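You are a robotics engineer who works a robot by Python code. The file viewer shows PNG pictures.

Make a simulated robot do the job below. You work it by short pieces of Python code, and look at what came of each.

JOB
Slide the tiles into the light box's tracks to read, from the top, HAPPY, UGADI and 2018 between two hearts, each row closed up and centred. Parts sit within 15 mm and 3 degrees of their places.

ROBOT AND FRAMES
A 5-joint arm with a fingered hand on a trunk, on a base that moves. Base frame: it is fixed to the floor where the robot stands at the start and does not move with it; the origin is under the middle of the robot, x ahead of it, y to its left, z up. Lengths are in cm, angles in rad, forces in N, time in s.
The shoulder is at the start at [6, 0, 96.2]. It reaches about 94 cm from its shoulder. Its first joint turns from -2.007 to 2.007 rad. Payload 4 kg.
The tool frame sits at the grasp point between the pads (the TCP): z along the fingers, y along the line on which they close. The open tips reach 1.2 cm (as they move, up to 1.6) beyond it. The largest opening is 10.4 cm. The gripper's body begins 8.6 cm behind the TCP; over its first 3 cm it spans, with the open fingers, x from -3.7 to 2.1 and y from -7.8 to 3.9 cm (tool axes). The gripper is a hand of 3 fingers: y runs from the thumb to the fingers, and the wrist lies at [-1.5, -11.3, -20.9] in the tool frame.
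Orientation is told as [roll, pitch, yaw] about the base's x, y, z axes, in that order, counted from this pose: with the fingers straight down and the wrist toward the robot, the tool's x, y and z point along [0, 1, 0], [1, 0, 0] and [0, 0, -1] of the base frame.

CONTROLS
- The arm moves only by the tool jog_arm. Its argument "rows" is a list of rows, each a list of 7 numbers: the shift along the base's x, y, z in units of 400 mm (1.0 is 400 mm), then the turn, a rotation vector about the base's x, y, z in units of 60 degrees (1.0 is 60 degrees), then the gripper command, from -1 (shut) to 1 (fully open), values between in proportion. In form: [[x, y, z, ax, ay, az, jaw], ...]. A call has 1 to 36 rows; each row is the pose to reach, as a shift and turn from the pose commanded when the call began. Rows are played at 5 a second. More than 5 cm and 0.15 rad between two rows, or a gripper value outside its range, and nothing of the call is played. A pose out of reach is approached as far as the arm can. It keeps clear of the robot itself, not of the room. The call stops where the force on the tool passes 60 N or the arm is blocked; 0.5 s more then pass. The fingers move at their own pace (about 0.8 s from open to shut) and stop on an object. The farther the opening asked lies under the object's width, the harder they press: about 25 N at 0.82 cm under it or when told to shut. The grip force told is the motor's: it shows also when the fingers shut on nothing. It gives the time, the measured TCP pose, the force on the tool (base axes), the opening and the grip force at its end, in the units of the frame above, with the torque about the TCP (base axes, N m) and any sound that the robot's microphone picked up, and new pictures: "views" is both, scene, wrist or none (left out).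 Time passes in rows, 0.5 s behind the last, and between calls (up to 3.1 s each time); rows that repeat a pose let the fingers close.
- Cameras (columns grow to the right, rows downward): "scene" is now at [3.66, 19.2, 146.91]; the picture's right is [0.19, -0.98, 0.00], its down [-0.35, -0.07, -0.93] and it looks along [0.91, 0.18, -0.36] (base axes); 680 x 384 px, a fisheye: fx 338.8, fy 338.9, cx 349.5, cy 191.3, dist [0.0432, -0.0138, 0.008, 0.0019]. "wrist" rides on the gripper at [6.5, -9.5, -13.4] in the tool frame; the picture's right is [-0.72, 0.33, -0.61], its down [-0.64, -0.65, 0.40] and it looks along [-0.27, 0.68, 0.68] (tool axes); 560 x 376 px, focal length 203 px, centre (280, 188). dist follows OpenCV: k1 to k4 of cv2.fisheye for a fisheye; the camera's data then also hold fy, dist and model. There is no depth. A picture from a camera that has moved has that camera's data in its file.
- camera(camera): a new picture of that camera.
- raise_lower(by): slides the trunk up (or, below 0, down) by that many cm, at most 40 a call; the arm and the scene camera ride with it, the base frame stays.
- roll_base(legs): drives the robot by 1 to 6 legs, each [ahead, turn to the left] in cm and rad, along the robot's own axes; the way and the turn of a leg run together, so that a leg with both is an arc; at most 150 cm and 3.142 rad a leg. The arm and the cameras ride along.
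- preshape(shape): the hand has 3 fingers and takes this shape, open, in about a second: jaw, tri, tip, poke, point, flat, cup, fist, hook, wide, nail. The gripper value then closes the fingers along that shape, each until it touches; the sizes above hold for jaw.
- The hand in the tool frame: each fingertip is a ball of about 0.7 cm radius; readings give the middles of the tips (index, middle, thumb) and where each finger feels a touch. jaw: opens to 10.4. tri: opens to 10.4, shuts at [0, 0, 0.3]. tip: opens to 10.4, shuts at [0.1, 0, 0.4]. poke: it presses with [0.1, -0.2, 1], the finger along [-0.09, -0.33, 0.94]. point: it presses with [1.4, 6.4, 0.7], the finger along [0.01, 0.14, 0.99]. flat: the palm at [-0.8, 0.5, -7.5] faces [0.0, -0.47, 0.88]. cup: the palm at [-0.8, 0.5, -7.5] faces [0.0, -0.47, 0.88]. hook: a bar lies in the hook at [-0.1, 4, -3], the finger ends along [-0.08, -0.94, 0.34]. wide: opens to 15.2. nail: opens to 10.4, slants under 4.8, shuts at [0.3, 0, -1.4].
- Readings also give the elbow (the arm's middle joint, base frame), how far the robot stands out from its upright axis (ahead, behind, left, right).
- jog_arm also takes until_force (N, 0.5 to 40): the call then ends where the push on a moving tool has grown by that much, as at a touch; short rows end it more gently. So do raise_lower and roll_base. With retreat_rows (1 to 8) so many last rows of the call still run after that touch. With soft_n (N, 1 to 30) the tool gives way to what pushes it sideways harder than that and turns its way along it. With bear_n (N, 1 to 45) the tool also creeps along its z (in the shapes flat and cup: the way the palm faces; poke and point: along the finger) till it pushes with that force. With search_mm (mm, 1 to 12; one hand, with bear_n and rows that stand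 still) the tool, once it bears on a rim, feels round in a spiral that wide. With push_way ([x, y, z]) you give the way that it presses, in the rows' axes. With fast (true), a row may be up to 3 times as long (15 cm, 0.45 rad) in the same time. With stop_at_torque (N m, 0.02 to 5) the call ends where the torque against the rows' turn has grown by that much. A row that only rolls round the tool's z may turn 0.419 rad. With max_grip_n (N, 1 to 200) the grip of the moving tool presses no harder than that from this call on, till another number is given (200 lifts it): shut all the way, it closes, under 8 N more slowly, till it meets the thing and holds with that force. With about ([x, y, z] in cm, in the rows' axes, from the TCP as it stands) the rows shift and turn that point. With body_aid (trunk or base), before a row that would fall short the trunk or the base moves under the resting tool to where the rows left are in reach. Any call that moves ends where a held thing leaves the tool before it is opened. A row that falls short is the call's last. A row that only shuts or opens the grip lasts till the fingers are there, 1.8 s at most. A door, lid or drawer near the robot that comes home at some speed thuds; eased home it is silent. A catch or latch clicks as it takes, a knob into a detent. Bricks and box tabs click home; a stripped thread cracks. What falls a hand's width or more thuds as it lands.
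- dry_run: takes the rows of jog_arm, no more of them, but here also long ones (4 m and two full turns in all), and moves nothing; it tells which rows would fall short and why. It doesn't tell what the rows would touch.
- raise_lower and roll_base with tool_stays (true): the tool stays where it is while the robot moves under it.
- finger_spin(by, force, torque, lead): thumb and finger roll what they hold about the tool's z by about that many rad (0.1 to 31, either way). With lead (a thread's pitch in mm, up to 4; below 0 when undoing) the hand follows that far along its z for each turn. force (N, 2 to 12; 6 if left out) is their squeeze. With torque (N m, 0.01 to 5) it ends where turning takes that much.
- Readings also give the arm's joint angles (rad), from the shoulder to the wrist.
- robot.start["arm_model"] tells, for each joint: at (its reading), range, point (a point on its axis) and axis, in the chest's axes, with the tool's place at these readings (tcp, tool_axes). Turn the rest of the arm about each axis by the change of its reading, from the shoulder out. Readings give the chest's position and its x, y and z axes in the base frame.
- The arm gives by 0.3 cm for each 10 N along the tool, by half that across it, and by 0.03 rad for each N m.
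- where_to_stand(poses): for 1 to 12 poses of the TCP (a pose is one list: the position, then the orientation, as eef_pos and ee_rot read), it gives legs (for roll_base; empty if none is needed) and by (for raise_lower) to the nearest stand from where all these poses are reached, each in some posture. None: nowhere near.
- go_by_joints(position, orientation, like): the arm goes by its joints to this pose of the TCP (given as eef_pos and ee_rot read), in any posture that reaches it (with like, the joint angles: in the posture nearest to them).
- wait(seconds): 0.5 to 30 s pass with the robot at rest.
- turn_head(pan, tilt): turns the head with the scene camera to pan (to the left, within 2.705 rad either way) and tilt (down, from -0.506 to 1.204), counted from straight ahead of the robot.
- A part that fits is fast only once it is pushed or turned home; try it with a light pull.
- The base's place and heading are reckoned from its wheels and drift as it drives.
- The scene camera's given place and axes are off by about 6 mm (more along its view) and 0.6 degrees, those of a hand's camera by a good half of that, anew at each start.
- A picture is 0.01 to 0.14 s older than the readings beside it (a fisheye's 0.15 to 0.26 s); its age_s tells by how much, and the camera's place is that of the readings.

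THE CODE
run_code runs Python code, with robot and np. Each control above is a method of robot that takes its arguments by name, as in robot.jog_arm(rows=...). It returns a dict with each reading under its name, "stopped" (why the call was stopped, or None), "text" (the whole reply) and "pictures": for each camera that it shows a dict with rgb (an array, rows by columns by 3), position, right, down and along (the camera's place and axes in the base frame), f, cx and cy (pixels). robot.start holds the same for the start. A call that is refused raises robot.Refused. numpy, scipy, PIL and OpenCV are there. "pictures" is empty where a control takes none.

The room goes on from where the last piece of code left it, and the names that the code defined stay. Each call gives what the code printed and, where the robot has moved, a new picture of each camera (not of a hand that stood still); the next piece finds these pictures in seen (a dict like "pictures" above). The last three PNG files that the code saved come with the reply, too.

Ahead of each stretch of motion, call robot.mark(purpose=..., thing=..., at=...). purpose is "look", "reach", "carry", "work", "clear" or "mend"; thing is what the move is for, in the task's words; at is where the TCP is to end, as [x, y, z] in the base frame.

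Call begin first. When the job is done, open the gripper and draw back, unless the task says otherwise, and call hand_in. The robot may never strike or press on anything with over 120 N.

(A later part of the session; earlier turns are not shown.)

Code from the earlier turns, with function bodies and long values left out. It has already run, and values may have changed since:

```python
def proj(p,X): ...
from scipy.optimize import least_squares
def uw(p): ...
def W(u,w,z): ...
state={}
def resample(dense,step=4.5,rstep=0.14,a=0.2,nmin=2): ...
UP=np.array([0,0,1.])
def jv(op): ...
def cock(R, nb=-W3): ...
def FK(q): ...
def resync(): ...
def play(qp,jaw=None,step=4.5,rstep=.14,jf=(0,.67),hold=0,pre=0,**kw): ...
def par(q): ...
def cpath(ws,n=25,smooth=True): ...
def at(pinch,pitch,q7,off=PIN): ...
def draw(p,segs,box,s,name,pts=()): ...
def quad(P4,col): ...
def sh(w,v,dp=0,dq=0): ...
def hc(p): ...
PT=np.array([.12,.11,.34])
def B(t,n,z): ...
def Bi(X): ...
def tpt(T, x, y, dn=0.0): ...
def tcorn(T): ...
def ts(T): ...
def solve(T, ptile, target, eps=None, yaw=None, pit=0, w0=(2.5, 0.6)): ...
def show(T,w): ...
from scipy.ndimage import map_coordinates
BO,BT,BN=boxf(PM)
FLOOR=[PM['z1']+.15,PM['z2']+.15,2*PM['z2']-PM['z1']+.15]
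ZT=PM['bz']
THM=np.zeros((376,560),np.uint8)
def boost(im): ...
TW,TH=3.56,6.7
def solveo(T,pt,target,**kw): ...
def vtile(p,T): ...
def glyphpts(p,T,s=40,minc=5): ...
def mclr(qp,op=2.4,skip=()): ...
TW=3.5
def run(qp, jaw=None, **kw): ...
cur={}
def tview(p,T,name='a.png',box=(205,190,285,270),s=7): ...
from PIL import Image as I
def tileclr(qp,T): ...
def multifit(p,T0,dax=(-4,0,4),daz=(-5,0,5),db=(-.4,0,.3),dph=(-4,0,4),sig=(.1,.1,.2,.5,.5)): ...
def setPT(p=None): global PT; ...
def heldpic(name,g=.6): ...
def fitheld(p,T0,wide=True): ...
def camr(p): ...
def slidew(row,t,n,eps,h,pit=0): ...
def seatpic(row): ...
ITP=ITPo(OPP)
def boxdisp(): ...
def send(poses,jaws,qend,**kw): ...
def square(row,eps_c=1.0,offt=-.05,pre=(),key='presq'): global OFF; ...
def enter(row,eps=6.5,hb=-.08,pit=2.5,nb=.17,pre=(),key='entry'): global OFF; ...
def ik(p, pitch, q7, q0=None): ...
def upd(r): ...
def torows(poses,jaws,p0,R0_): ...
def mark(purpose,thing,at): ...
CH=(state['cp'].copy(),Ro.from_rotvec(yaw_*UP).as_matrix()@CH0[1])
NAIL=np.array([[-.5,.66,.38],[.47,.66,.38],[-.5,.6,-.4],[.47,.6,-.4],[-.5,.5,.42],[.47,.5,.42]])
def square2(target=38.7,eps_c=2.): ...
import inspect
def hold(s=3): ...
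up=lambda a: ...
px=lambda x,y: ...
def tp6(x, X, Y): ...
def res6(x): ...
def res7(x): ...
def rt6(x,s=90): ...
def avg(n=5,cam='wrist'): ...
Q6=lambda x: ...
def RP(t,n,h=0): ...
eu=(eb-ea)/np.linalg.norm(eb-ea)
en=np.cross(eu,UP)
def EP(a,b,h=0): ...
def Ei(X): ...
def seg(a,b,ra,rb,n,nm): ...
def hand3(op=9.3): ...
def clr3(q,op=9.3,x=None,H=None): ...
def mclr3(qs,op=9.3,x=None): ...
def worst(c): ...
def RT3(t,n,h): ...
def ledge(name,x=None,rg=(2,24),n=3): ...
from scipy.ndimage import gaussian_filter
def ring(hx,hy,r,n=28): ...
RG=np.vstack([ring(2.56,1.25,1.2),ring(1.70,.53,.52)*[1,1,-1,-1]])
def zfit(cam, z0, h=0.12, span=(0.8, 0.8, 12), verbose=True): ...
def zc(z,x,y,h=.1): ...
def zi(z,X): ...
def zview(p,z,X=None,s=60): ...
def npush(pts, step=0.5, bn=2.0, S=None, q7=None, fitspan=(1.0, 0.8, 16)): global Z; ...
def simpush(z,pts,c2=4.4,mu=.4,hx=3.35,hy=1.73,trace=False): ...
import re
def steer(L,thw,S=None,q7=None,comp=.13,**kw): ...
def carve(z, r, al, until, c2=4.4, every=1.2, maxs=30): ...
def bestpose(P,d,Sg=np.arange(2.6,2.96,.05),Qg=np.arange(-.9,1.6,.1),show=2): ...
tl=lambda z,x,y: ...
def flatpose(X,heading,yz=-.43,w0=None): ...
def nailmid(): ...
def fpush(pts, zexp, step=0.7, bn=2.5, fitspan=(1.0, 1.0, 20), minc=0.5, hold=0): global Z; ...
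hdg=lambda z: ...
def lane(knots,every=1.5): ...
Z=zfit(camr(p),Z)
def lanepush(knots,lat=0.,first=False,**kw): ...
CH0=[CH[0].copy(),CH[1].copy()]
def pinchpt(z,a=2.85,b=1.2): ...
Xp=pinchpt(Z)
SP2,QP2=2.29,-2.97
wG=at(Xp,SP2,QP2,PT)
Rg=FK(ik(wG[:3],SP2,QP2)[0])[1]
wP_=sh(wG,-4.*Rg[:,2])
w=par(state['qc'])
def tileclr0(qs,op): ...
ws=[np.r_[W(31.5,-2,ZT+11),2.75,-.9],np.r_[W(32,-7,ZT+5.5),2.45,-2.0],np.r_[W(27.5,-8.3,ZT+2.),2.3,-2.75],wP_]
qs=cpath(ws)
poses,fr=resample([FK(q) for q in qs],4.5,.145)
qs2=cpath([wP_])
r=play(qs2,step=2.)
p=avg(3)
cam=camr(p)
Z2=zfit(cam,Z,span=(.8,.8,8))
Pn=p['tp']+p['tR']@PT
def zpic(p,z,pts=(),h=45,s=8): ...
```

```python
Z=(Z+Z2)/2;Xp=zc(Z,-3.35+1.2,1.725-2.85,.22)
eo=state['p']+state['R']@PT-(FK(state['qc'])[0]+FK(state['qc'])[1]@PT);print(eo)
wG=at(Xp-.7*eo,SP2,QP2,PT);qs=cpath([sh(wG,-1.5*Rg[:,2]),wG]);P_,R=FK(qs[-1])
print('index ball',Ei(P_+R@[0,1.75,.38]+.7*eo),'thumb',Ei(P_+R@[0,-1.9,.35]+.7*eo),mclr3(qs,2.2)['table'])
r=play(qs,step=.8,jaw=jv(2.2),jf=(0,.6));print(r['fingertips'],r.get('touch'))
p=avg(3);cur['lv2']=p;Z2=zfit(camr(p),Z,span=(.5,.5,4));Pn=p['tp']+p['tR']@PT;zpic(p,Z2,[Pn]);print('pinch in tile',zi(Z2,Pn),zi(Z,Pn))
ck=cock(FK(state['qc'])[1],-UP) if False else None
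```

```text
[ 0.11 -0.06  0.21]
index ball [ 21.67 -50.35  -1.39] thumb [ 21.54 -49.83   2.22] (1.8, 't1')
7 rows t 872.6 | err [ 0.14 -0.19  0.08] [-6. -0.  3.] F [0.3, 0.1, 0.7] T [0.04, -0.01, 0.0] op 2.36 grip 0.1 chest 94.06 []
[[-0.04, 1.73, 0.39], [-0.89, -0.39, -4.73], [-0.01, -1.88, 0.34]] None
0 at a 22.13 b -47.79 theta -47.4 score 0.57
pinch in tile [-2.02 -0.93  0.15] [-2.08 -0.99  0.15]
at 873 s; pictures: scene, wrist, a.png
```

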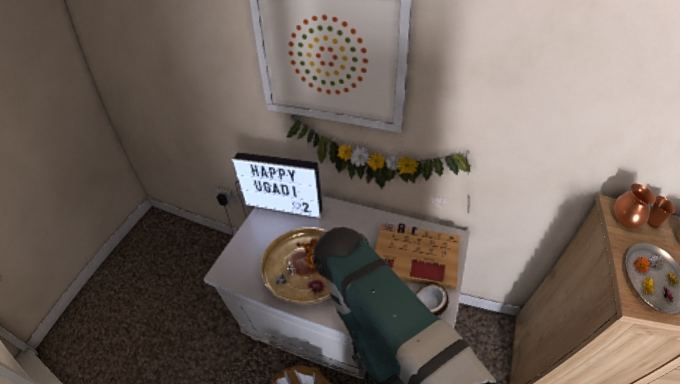

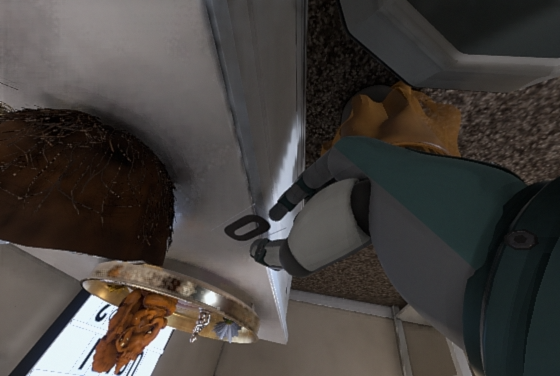

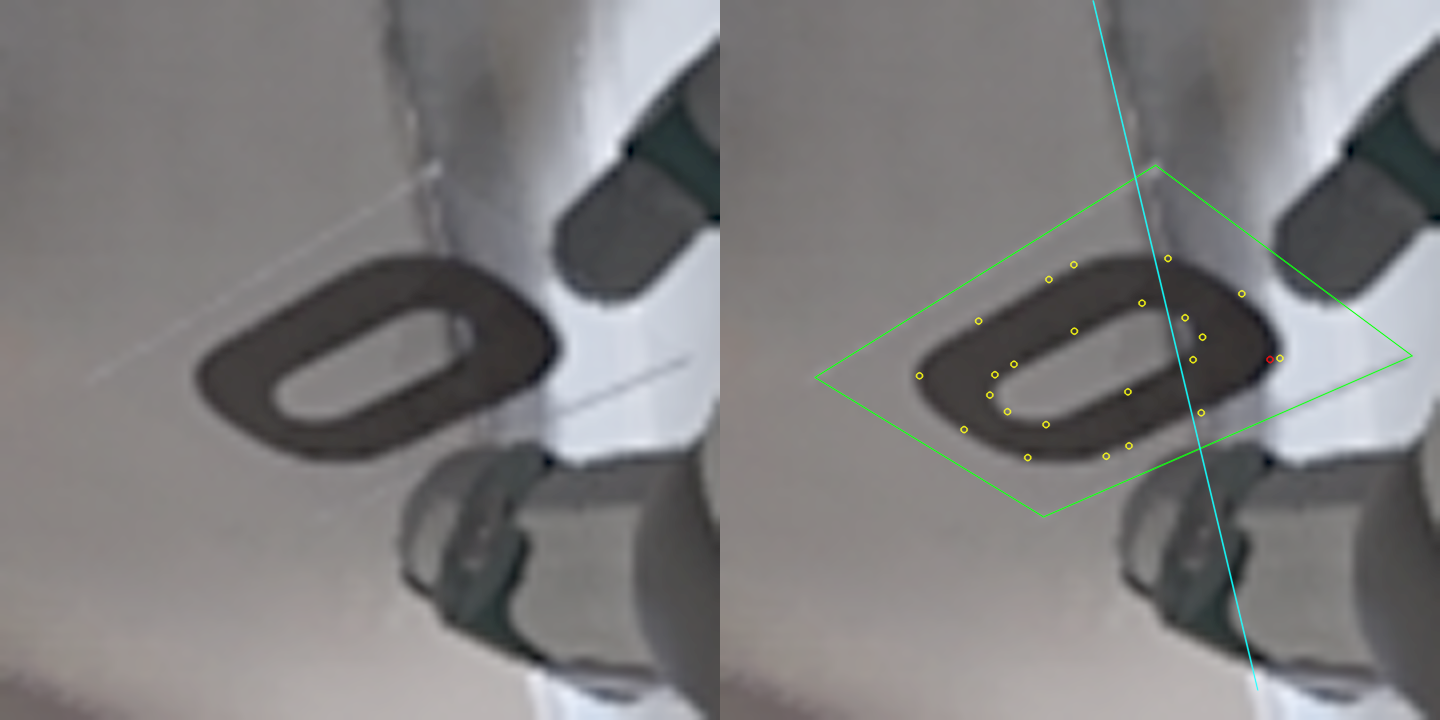

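```python
w=sh(par(state['qc']),zc(Z,-.1,-.18,.06)-zc(Z,0,0,0));q=ik(w[:3],*w[3:])[0]
r=send([FK(q)]*3,[state['jaw'],state['jaw'],-1],q,max_grip_n=5);print(r['fingertips'],r.get('touch'))
p=avg(3);cur['lv2']=p;Z2=zfit(camr(p),Z,span=(.5,.5,4));Pn=p['tp']+p['tR']@PT;zpic(p,Z2,[Pn]);print('pinch in tile',zi(Z2,Pn))
```

```text
3 rows t 874.7 | err [ 0.11 -0.11  0.09] [-8. -0.  1.] F [-0.4, -0.2, -0.6] T [0.02, 0.0, -0.01] op 0.15 grip 5.0 chest 94.06 ['mean force: [-0.05, 0.01, -0.04]', 'touch: [[0.11, 0.0, 0.3], -, [0.11, -0.15, 0.31]]']
[[0.16, 0.48, 0.39], [-0.89, -0.46, -4.96], [0.07, -0.65, 0.18]] [[0.11, 0.0, 0.3], None, [0.11, -0.15, 0.31]]
0 at a 22.19 b -47.68 theta -48.7 score 0.55
pinch in tile [-2.3  -1.17  0.22]
at 875 s; pictures: scene, wrist, a.png
```

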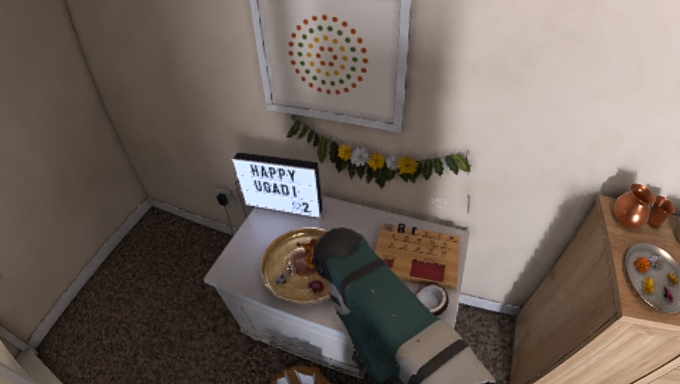

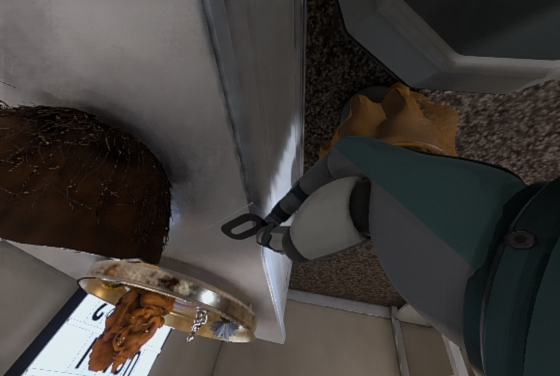

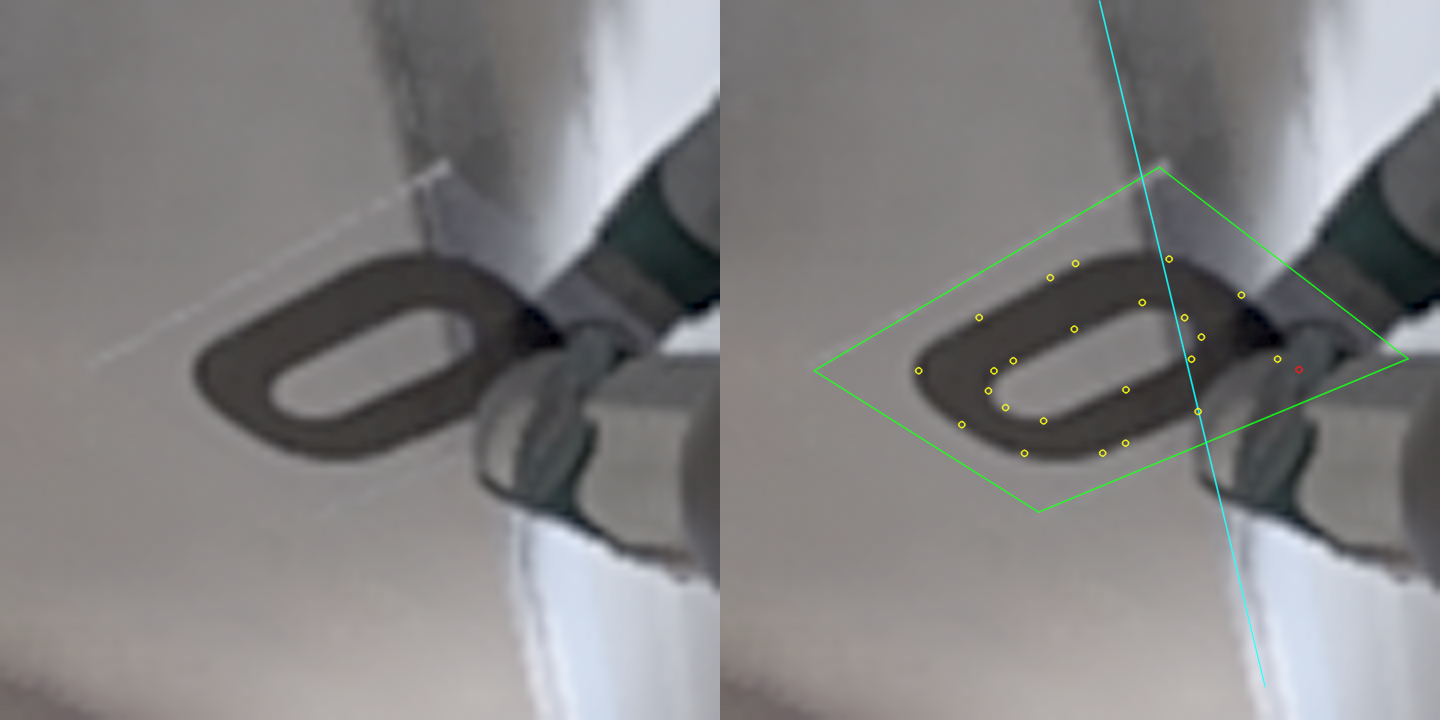

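```python
cur['held']=p;setPT(p);R=p['tR'];dn_=R.T@(zc(Z2,1,0)-zc(Z2,0,0));lf_=R.T@(zc(Z2,0,1)-zc(Z2,0,0));m_=R.T@(-UP)
print(dn_,lf_,m_);phi=np.degrees(np.arctan2(-dn_[0],dn_[2]));cur['phi0']=phi-2.5;print(phi)
T0=np.r_[np.radians([4.7,4,phi]),2.9,1.15];cur['T']=T0
w=par(state['qc'])
ws=[sh(w,1.5*UP+.1*en),np.r_[W(30,-2,ZT+7),2.4,-2.8],np.r_[W(33,10,ZT+17),2.6,-2.0],np.r_[W(38,25,79.5),2.85,-1.0]]
qs=cpath(ws);print(np.array(qs).min(0).round(2),np.array(qs).max(0).round(2));print(mclr3(qs[25:],.3))
cs=np.array([[FK(q)[0]+FK(q)[1]@v for v in tcorn(T0).values()] for q in qs]);print('tile lowest by part',[cs[k:k+25,:,2].min().round(1) for k in range(0,100,25)],[uw(cs[k].mean(0)).round(0) for k in range(0,101,25)])
mark('carry','tile 0',B(-1.1,1.2,FLOOR[2]+2.3+5.5))
r=play(qs[:26],step=.7);assert r.get('touch')
r=play(qs[25:],step=3.5,rstep=.13);print(r['fingertips'],r.get('touch'))
```

```text
[ 0.09 -0.09  0.99] [ 0.99 -0.11 -0.1 ] [0.12 0.99 0.08]
-4.999586089313564
[-0.47  0.55  1.27 -1.59 -2.97] [-0.19  1.49  2.52  0.81 -1.  ]
{'wall': (20.5, 'm1'), 'garl': (16.1, 'm1'), 'rack': (14.7, 'tip'), 'tiles': (21.9, 't1'), 'table': (2.0, 'i1'), 'box': (16.0, 'm1'), 'plate': (8.2, 'tip'), 'idol': (8.9, 'i2'), 'coco': (5.7, 't2')}
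tile lowest by part [np.float64(50.9), np.float64(52.4), np.float64(56.5), np.float64(63.5)] [array([28., -3.]), array([28., -3.]), array([30.,  1.]), array([32., 12.]), array([37., 24.])]
3 rows t 875.7 | err [ 0.07 -0.11  0.18] [-8.  3.  0.] F [-0.9, -0.6, 0.8] T [0.01, 0.02, 0.0] op 0.01 grip 4.8 chest 94.06 ['touch: [[0.1, 0.15, 0.48], -, [0.14, 0.06, 0.29]]']
23 rows t 881.5 | err [ 0.13 -0.07  0.19] [-2. -1.  4.] F [-0.4, 0.1, -0.5] T [-0.03, -0.03, 0.02] op 0.01 grip 4.8 chest 94.06 ['touch: [[0.1, 0.09, 0.34], -, [0.12, -0.01, 0.24]]']
[[0.16, 0.48, 0.39], [-0.92, -0.3, -5.77], [-0.04, -0.63, 0.29]] [[0.1, 0.09, 0.34], None, [0.12, -0.01, 0.24]]
at 881 s; pictures: scene, wrist
```

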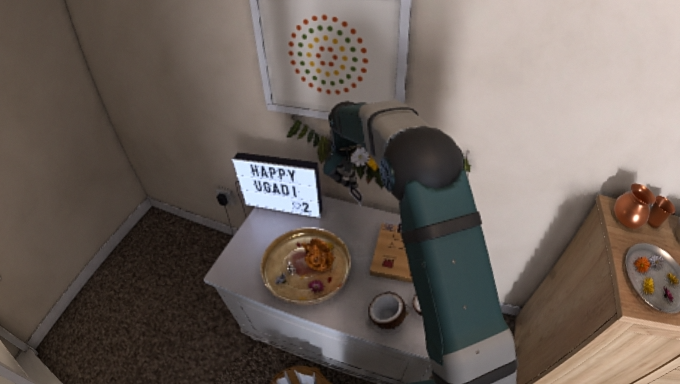

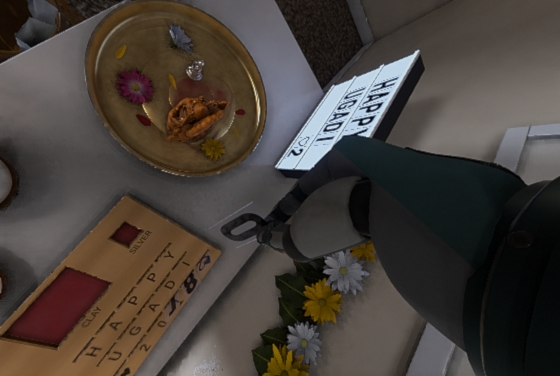

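```python
z1=CH[0][2];CH[0][2]=CH0[0][2];c_=clr3(state['qc'],.3);print(worst(c_));CH[0][2]=z1
assert worst(c_)[0]>2
r=upd(robot.raise_lower(by=81.25-z1));print(r['chest position'],r['stopped'],r.get('touch'));CH[0][2]=CH0[0][2]+state['cp'][2]-81.25;resync();print(CH[0],state['q']-state['qc'])
```

```text
(6.6, 'idol', 'i2')
[55.83, 19.96, 81.44] None [[0.11, 0.06, 0.39], None, [0.12, 0.01, 0.28]]
[55.55 19.73 81.44] [ 0. -0.  0. -0. -0.]
at 884 s; pictures: scene, wrist
```

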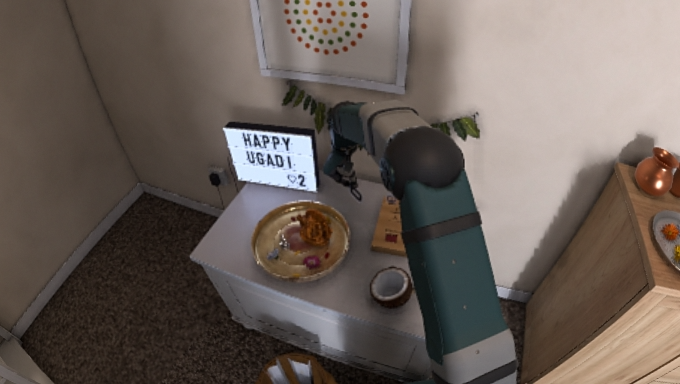

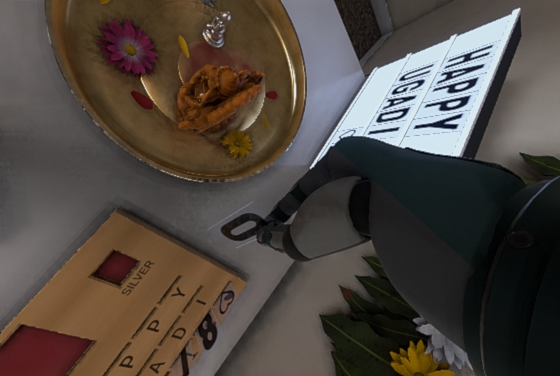

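```python
import linecache,ast,types,dis
files=sorted([k for k in linecache.cache if re.fullmatch(r'code\d+',k)],key=lambda s:int(s[4:]));print(len(files),files[0],files[-1])
start=[k for k in files if 'import inspect,time' in ''.join(linecache.cache[k][2])][0];n0_=int(start[4:]);print(start)
def assigned(srcs):
    out=set()
    for s_ in srcs:
        try:co=compile(s_,'x','exec')
        except Exception:continue
        out|={i.argval for i in dis.get_instructions(co) if i.opname in('STORE_NAME','STORE_GLOBAL')}
    return out
new=assigned([''.join(linecache.cache[k][2]) for k in files if int(k[4:])>=n0_])
def gl(co):
    s_={i.argval for i in dis.get_instructions(co) if i.opname=='LOAD_GLOBAL'}
    for c_ in co.co_consts:
        if isinstance(c_,types.CodeType):s_|=gl(c_)
    return s_
need={};todo=['carry','square2','enter','tipin','slide2','letgo','push3','getone','away','boxdisp','fitheld','multifit','fit2','tilepic','rebook','look','cornerw'];done=set()
while todo:
    f=todo.pop()
    if f in done:continue
    done.add(f);fn=globals().get(f)
    if not isinstance(fn,types.FunctionType) or not fn.__code__.co_filename.startswith('code'):continue
    for g_ in gl(fn.__code__):
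        if g_ in new:need.setdefault(g_,[]).append(f)
        todo.append(g_)
print(need)
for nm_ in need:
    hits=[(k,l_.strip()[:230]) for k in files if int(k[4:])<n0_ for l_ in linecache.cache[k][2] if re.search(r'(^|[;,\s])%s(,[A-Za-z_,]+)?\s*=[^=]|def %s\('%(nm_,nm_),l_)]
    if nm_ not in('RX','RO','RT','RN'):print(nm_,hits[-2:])
```

```text
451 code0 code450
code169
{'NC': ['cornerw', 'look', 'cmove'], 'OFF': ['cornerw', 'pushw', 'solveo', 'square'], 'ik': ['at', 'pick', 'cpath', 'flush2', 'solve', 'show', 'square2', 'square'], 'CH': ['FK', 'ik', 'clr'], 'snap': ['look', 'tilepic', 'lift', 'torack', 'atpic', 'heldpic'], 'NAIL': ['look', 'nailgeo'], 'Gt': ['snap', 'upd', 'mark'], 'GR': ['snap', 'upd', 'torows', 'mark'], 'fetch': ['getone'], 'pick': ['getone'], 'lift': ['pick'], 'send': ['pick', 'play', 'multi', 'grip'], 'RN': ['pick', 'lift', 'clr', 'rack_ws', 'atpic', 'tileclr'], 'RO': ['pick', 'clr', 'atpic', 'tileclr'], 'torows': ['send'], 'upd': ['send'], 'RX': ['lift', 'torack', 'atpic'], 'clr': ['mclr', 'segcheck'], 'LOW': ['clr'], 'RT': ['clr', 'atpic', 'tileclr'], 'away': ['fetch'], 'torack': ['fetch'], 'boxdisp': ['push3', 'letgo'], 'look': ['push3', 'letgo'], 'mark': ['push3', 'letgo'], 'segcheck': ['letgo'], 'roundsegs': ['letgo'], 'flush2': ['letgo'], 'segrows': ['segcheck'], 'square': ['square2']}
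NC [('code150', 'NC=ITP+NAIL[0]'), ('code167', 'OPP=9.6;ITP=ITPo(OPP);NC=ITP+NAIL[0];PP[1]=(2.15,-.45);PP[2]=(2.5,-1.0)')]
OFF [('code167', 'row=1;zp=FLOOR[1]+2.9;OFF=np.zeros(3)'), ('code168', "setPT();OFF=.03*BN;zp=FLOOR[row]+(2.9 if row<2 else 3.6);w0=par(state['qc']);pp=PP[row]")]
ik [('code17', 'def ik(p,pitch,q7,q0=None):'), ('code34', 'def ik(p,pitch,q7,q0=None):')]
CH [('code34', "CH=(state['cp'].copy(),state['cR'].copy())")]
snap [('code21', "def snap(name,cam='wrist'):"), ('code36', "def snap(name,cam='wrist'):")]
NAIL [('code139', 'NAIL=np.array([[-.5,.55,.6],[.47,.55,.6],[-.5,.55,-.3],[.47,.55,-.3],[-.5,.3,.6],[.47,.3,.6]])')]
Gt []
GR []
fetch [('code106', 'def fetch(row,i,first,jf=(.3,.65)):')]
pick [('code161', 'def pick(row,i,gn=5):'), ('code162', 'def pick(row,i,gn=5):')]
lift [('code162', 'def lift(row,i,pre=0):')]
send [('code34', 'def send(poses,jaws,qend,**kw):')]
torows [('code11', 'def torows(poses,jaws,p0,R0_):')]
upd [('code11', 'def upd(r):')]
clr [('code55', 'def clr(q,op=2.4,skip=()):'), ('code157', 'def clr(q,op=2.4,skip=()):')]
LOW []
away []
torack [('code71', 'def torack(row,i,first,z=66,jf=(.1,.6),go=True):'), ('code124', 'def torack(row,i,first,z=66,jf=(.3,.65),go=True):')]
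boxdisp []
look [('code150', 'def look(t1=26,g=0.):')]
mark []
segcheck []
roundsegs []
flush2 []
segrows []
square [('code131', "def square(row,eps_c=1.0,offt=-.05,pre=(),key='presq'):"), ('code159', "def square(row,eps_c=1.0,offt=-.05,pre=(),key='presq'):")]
at 884 s; pictures: none, as the robot has not moved
```

```python
cands=[k for k in files if "for f in ['creep','lift','pick','getone','fetch']" in ''.join(linecache.cache[k][2])];print(cands);n0_=int(cands[0][4:])
new=assigned([''.join(linecache.cache[k][2]) for k in files if int(k[4:])>=n0_])
need={};todo=['carry','square2','enter','tipin','slide2','letgo','push3','getone','away','boxdisp','fitheld','multifit','fit2','tilepic','rebook','look','cornerw'];done=set()
while todo:
    f=todo.pop()
    if f in done:continue
    done.add(f);fn=globals().get(f)
    if not isinstance(fn,types.FunctionType) or not fn.__code__.co_filename.startswith('code'):continue
    for g_ in gl(fn.__code__):
        if g_ in new:need.setdefault(g_,[]).append(f)
        todo.append(g_)
print(need)
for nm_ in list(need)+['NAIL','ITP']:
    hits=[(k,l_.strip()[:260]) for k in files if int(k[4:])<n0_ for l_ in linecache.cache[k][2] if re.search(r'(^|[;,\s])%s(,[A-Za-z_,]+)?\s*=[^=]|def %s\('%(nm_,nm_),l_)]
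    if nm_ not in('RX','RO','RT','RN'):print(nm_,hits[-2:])
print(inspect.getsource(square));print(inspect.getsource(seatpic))
```

```text
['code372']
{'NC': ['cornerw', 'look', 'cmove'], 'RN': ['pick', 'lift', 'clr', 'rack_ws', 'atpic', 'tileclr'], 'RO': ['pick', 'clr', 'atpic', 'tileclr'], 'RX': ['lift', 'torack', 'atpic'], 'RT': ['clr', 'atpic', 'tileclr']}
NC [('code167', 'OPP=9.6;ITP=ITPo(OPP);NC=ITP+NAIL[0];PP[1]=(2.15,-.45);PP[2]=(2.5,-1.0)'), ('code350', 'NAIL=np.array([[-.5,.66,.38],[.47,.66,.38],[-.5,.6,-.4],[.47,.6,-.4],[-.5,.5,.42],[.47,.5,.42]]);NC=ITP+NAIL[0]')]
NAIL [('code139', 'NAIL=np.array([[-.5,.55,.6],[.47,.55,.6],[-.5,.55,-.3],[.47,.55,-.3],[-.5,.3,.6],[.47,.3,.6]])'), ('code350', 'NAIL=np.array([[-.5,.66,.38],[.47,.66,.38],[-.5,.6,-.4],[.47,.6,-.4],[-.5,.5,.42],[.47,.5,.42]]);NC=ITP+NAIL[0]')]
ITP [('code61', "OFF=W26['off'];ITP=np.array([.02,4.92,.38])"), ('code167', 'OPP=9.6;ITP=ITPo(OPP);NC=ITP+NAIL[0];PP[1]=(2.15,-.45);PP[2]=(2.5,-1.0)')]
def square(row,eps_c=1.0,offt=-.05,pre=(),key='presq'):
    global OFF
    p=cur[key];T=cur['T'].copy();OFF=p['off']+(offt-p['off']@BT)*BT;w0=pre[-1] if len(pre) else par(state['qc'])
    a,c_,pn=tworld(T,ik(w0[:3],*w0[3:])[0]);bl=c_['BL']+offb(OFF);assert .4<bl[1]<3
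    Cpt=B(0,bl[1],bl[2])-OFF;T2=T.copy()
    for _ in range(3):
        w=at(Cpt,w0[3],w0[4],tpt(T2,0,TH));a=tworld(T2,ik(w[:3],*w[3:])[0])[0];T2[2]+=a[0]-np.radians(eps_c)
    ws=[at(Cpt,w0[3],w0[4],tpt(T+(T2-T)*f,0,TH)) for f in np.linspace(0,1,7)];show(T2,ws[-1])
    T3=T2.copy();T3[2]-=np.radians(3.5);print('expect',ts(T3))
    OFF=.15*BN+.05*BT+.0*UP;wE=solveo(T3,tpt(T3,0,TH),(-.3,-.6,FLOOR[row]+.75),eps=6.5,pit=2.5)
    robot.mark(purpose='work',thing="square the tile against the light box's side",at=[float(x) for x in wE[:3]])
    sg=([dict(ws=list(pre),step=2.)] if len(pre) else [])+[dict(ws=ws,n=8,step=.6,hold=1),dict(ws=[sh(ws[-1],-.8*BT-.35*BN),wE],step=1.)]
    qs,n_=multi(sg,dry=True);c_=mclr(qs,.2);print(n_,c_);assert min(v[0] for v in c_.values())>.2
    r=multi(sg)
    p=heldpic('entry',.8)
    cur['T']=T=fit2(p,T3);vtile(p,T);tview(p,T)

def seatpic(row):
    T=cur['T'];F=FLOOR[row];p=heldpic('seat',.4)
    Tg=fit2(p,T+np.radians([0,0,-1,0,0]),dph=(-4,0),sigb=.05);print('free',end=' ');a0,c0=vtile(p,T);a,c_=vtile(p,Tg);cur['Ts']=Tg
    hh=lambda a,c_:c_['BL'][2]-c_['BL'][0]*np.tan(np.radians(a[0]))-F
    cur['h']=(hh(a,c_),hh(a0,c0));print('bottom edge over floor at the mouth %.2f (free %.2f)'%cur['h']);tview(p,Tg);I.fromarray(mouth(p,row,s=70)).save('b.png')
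at 884 s; pictures: none, as the robot has not moved
```

```python
NC=ITP+NAIL[0];NCL=np.array([-.47,6.35,.75])
ph=avg(3);setPT(ph);cur['held']=ph
T0=np.r_[np.radians([5,3,-4]),2.9,1.1];Tm=multifit(ph,T0,dax=(-3,2),daz=(-3,3),db=(0,),dph=(-3,3));print(ts(Tm))
T=T0;cur['T']=T;zb=FLOOR[2]+2.3;wP=solve(T,tpt(T,0,TH),(-1.1,1.2,zb),yaw=-8.5);print(wP,par(state['qc']))
ws=[np.r_[wP[:3]-3.5*BT-1.0*BN+UP*3.5,wP[3]+.08,wP[4]-.35],wP];qp=cpath(ws);c_=mclr(qp,.2);print(c_)
cs=np.array([[FK(q)[0]+FK(q)[1]@v for v in tcorn(T).values()] for q in qp]).reshape(-1,3);print('tile lowest %.1f'%cs[:,2].min(),tileclr(qp,T),'max t %.2f'%Bi(cs)[:,0].max())
assert min(v[0] for v in c_.values())>.3
mark('carry','tile 0',B(-.9,-.1,FLOOR[2]+5.5))
r=run(qp,max_grip_n=4)
p=heldpic('presq',.8)
cur['T']=T=fitheld(p,T);cur['G']=glyphpts(p,T);vtile(p,T);tview(p,T);boxdisp()
```

```text
35.7 ax 4.3 az 5.5 phi -4.9 a 2.93 b 1.26 {'L': 17.9, 'To': 4.2, 'Bo': 8.8, 'R': 4.8}
35.5 ax 4.4 az 5.5 phi -4.8 a 2.93 b 1.26 {'L': 17.8, 'To': 4.2, 'Bo': 8.7, 'R': 4.8}
35.5 ax 4.4 az 5.5 phi -4.8 a 2.94 b 1.26 {'L': 17.8, 'To': 4.2, 'Bo': 8.7, 'R': 4.8}
35.1 ax 4.4 az 5.4 phi -4.8 a 2.94 b 1.25 {'L': 17.8, 'To': 3.8, 'Bo': 8.7, 'R': 4.8}
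ax 4.4 az 5.5 phi -4.8 a 2.93 b 1.26
[138.34   5.42  56.63   2.38   0.9 ] [123.91   6.69  66.84   2.85  -1.01]
{'box': (5.9, 'thumb'), 'wall': (1.6, 'i3'), 'idol': (7.1, 'i2'), 'plate': (7.5, 't2'), 'table': (4.8, 'thumb'), 'coco': (19.6, 'fore')}
tile lowest 51.6 (7.93, (2, 5, 8)) max t -1.10
19 rows t 887.8 | err [-0.19 -0.06 -0.13] [ 0. -2. -1.] F [-0.4, 0.0, 0.2] T [0.02, -0.03, -0.03] op 0.01 grip 4.1 chest 81.43 ['touch: [[0.07, 0.1, 0.33], -, [0.12, 0.03, 0.33]]']
box moved t -0.04 n 0.03 turn -0.05 deg ['rail0', 'rail1', 'rail2', 'back', 'face0', 'face1', 'face2', 'bot'] cost 1.5
vision-cmd (t,n,z) [-0.18 -0.02 -0.1 ] rot [ 0. -2. -1.] edges 8 cost 1.6
fit 53.7 ax 4.0 az 4.9 phi -4.8 a 2.82 b 1.18 {'L': 16.9, 'To': 6.6, 'Bo': 8.4, 'R': 4.8}
seen: eps,yaw,pit [38.8 -9.6 -1.6] pinch [-6.83  0.82 56.39] {'TL': array([-5.4 ,  1.32, 59.05]), 'BL': array([-1.2 ,  1.13, 53.83]), 'BR': array([-3.9 ,  0.55, 51.68]), 'TR': array([-8.1 ,  0.73, 56.89])}
box from start: end t -0.10 n -0.17, middle t -0.17 n 0.34, turn -2.0
at 888 s; pictures: scene, wrist, a.png
```

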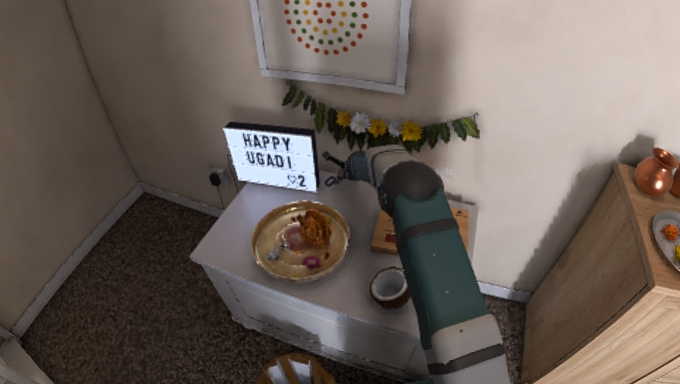

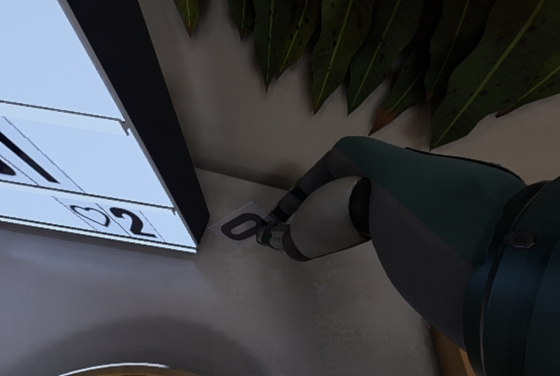

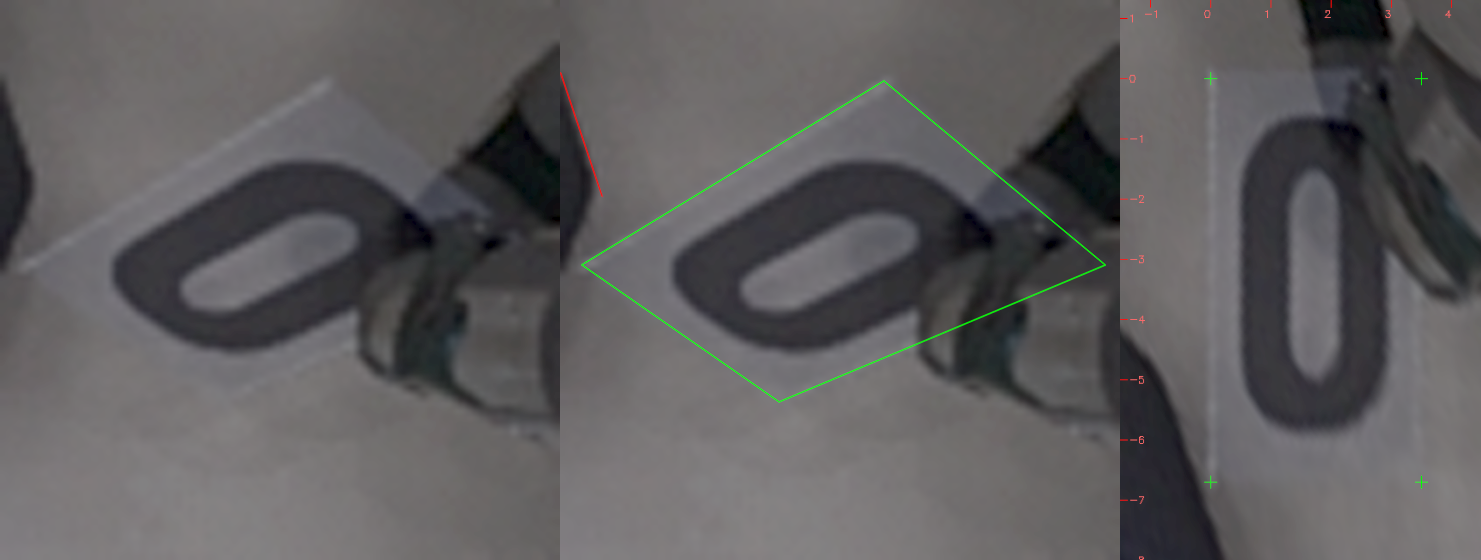

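```python
T=cur['T']=(T+Tm)/2;cur['G']=glyphpts(cur['presq'],T)
square2();print(ts(cur['T']));boxdisp()
```

```text
dS -0.096
q [-0.16  1.11  1.09  0.09  0.96] e 0.01 eps,yaw,pit [ 2.  -6.  -4.1] pinch [-3.    1.23 59.37] TL [-0.18  1.61 60.66] BL [ 0.05  1.14 53.98] BR [-3.42  0.77 53.88]
expect ax 4.2 az 5.2 phi 33.5 a 2.88 b 1.22
20 {'box': (2.1, 'thumb'), 'wall': (2.2, 'i3'), 'idol': (5.9, 'p3'), 'plate': (5.6, 't2'), 'table': (4.2, 'thumb'), 'coco': (16.6, 'wr')}
20 rows t 892.3 | err [-0.12 -0.17  0.02] [ 1. -1. -1.] F [0.5, -0.6, 0.6] T [0.0, 0.01, -0.01] op 0.01 grip 4.1 chest 81.43 ['touch: [[0.02, 0.09, 0.25], -, [0.13, -0.02, 0.26]]']
box moved t 0.01 n -0.04 turn -0.04 deg ['rail0', 'rail1', 'rail2', 'back', 'face0', 'face1', 'bot'] cost 4.7
vision-cmd (t,n,z) [-0.23  0.04  0.05] rot [ 1. -0. -2.] edges 7 cost 4.7
fit 44.0 ax 6.2 az 4.2 phi 30.3 a 2.98 b 1.19 {'L': 7.3, 'To': 9.6, 'Bo': 9.7, 'R': 1.2}
glyph ax 6.3 az 5.1 phi 29.9 a 2.98 b 1.22 n 156 of 677 mad 0.11
seen: eps,yaw,pit [ 9.7 -2.   4.2] pinch [-4.11 -1.1  57.31] {'TL': array([-1.38, -1.08, 59.  ]), 'BL': array([-0.25, -0.6 , 52.42]), 'BR': array([-3.7 , -0.72, 51.82]), 'TR': array([-4.83, -1.21, 58.4 ])}
ax 6.3 az 4.7 phi 30.1 a 2.98 b 1.20
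box from start: end t -0.08 n -0.20, middle t -0.16 n 0.32, turn -2.0
at 892 s; pictures: scene, wrist, a.png
```

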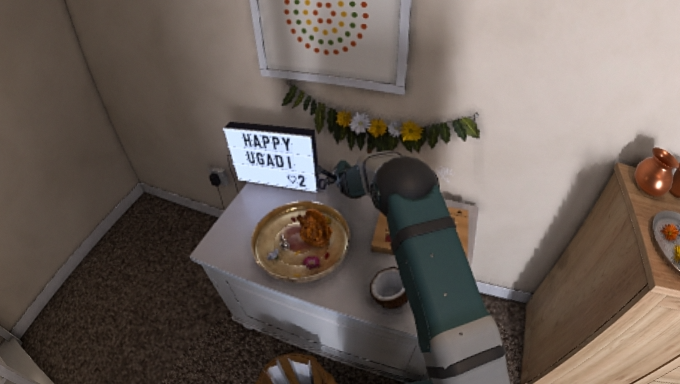

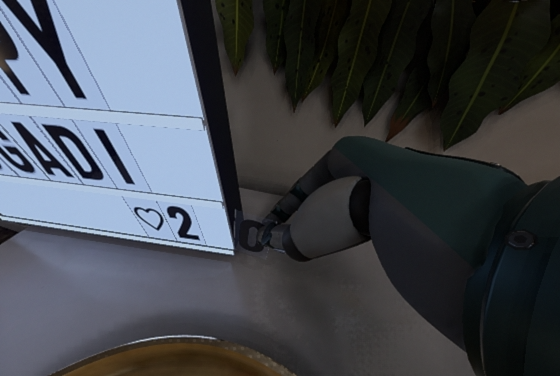

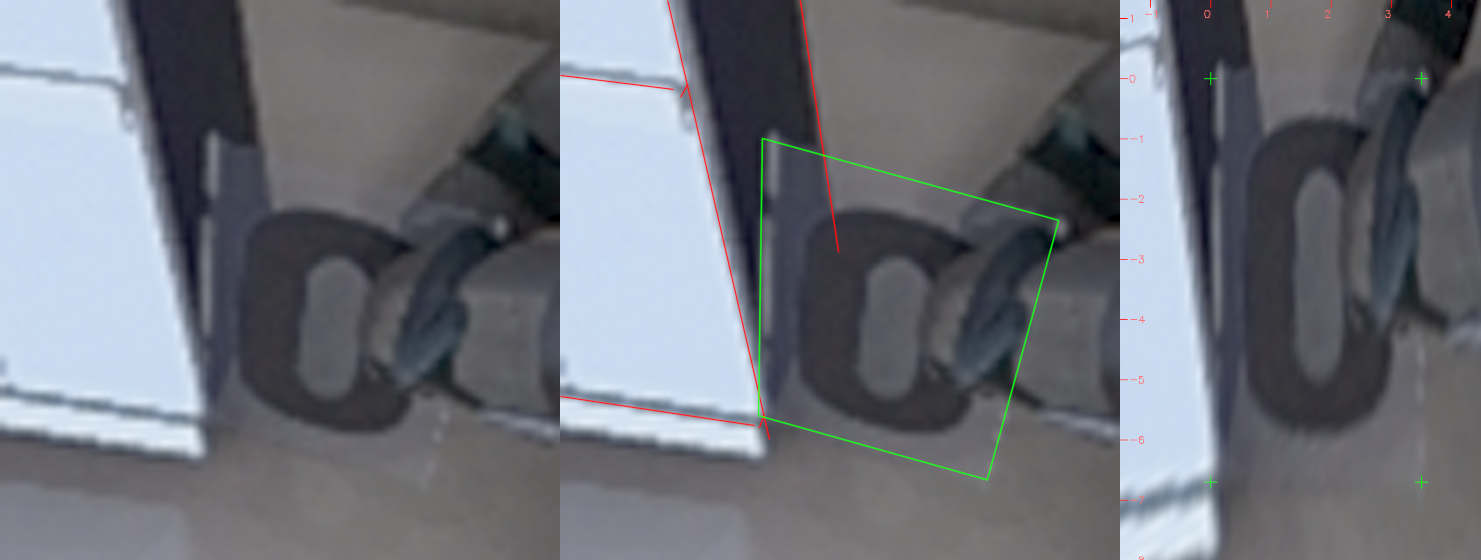

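```python
def ringfit(p,T0,sig=(.05,.05,.15,.3,.3)):
    cam=hc(p);g=gaussian_filter(np.log(p['rgb'].astype(float).mean(2)+8),.5);T=np.array(T0)
    for rg in(2.,1.3,1.):
        D=[]
        for x,y,nx,ny in RG:
            X=tpt(T,TW/2+y,TH/2+x,-.05);u=proj(cam,X)[0];tg=proj(cam,tpt(T,TW/2+y+.1*nx,TH/2+x-.1*ny,-.05))[0]-u;nn=np.array([tg[1],-tg[0]]);nn/=np.linalg.norm(nn)
            if nn@(proj(cam,tpt(T,TW/2+y+.1*ny,TH/2+x+.1*nx,-.05))[0]-u)<0:nn=-nn
            if THM[int(u[1]+2*nn[1]),int(u[0]+2*nn[0])] or THM[int(u[1]),int(u[0])]:continue
            s_=np.arange(-rg-.6,rg+.61,.1);v=map_coordinates(g,(u+s_[:,None]*nn).T[::-1],order=3);d=v[12:]-v[:-12];k=d.argmax()
            if d[k]>.12 and 0<k<len(d)-1:D.append((x,y,u+s_[k+6]*nn,nn))
        f=lambda T_:np.r_[[(proj(cam,tpt(T_,TW/2+y,TH/2+x,-.05))[0]-u)@nn/.25 for x,y,u,nn in D],(T_-T0)/np.array(sig)]
        o=least_squares(f,T,loss='soft_l1');T=o.x
    print('ring',ts(T),len(D),'rms %.2f'%(o.fun[:-5].std()*.25));return T
p=cur['entry'];Tp=ringfit(cur['presq'],np.r_[np.radians([4.2,5.2,-4.8]),2.88,1.22]);Tr=ringfit(p,np.r_[np.radians([4.5,5.,31.5]),2.88,1.25])
Tm2=multifit(p,Tr,dax=(-2,2),daz=(-2,2),db=(0,),dph=(-2,2),sig=(.1,.1,.2,.2,.2));vtile(p,Tr);tview(p,Tr)
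```

```text
ring ax 6.6 az 5.1 phi -5.4 a 2.92 b 1.38 44 rms 0.36
ring ax 10.6 az 7.8 phi 30.4 a 2.81 b 1.50 38 rms 0.37
27.9 ax 4.5 az 3.3 phi 32.6 a 3.10 b 1.17 {'L': 6.1, 'To': 10.3, 'Bo': 9.6, 'R': 1.9}
27.7 ax 5.5 az 3.9 phi 31.6 a 3.05 b 1.19 {'L': 6.9, 'To': 9.3, 'Bo': 9.8, 'R': 1.7}
27.7 ax 6.4 az 4.3 phi 30.2 a 2.97 b 1.19 {'L': 7.3, 'To': 9.6, 'Bo': 9.6, 'R': 1.2}
27.7 ax 6.6 az 4.4 phi 30.3 a 2.97 b 1.21 {'L': 7.5, 'To': 9.5, 'Bo': 9.5, 'R': 1.2}
seen: eps,yaw,pit [9.4 3.2 3.8] pinch [-4.11 -1.1  57.31] {'TL': array([-1.59, -1.36, 59.24]), 'BL': array([-0.49, -0.92, 52.64]), 'BR': array([-3.94, -0.72, 52.08]), 'TR': array([-5.04, -1.16, 58.68])}
at 892 s; pictures: a.png
```

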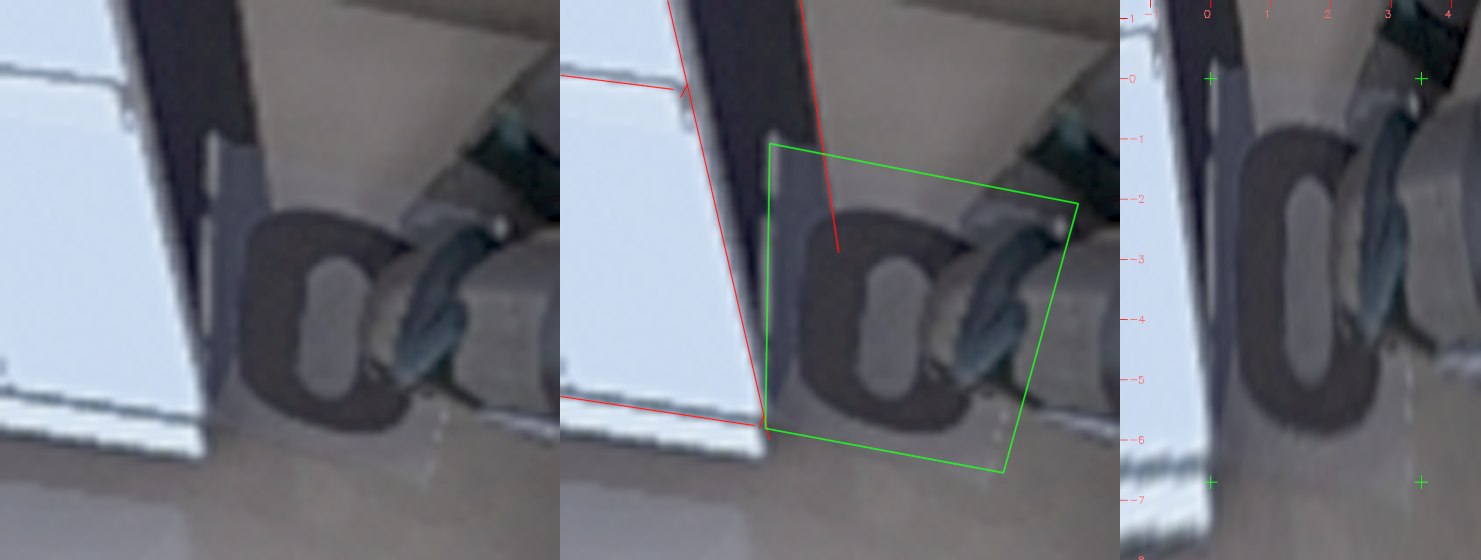

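```python
T=cur['T']=np.r_[np.radians([5.5,4.7,31.]),2.91,1.22];vtile(p,T)
OFF=p['off']*.3+.7*(.1*BN+.02*BT+.03*UP)
for ww in (solveo(T,tpt(T,0,TH),(.46,.17,FLOOR[2]-.05),eps=6.5,pit=2.5),slidew(2,-.9,-.03,2.4,.08)):show(T,ww);print(mclr([ik(ww[:3],*ww[3:])[0]],.2))
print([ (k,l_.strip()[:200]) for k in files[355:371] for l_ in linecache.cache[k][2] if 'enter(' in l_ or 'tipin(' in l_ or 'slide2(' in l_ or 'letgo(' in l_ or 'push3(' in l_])
```

```text
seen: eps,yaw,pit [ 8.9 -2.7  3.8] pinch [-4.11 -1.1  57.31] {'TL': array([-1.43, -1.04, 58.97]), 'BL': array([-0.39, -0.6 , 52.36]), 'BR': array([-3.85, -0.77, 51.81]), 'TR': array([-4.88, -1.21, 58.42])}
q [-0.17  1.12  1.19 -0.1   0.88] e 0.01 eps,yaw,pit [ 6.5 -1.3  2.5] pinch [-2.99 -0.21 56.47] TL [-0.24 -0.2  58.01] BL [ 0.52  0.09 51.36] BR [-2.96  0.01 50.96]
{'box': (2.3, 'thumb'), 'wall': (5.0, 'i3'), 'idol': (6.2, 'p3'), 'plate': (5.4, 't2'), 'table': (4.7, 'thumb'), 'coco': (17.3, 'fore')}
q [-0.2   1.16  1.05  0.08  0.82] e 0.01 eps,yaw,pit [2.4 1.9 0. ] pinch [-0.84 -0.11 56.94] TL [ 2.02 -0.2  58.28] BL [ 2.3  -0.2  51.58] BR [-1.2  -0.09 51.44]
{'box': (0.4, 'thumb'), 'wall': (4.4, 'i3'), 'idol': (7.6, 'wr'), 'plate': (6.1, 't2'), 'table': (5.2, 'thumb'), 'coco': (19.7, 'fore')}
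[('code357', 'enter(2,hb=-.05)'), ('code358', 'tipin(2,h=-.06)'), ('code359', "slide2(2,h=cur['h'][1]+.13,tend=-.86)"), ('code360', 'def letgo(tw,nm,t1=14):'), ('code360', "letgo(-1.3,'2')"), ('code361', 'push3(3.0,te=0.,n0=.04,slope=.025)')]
at 892 s; pictures: none, as the robot has not moved
```

```python
enter(2,hb=-.05);print(ts(cur['Ts']))
```

```text
q [-0.17  1.12  1.19 -0.1   0.88] e 0.01 eps,yaw,pit [ 6.5 -1.3  2.5] pinch [-2.99 -0.21 56.47] TL [-0.24 -0.2  58.01] BL [ 0.52  0.09 51.36] BR [-2.96  0.01 50.96]
8 rows t 894.2 | err [-0.09  0.08  0.05] [ 1.  1. -2.] F [0.0, 0.2, -0.1] T [0.03, 0.0, -0.01] op 0.01 grip 3.9 chest 81.43 ['touch: [[0.07, 0.08, 0.3], -, [0.02, 0.06, 0.45]]']
box moved t 0.11 n -0.07 turn -0.05 deg ['rail0', 'rail1', 'rail2', 'back', 'face0', 'face1', 'bot'] cost 4.7
vision-cmd (t,n,z) [-0.06 -0.02  0.07] rot [ 1. -1. -1.] edges 7 cost 5.2
fit 43.6 ax 5.1 az 4.7 phi 29.6 a 2.87 b 1.17 {'L': 5.3, 'To': 9.6, 'Bo': 8.8, 'R': 2.9}
glyph ax 5.1 az 5.8 phi 29.5 a 2.95 b 1.21 n 123 of 677 mad 0.11
free seen: eps,yaw,pit [ 6.6 -1.4  2.5] pinch [-3.03 -0.19 56.56] {'TL': array([-0.28, -0.18, 58.11]), 'BL': array([ 0.49,  0.11, 51.46]), 'BR': array([-2.99,  0.03, 51.05]), 'TR': array([-3.75, -0.26, 57.7 ])}
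seen: eps,yaw,pit [ 8.1 -1.4  1.8] pinch [-3.03 -0.19 56.56] {'TL': array([-0.32, -0.16, 58.15]), 'BL': array([ 0.63,  0.05, 51.52]), 'BR': array([-2.84, -0.03, 51.02]), 'TR': array([-3.78, -0.25, 57.65])}
bottom edge over floor at the mouth -0.02 (free -0.05)
ax 5.1 az 5.3 phi 29.5 a 2.91 b 1.19
at 894 s; pictures: scene, wrist, a.png, b.png
```

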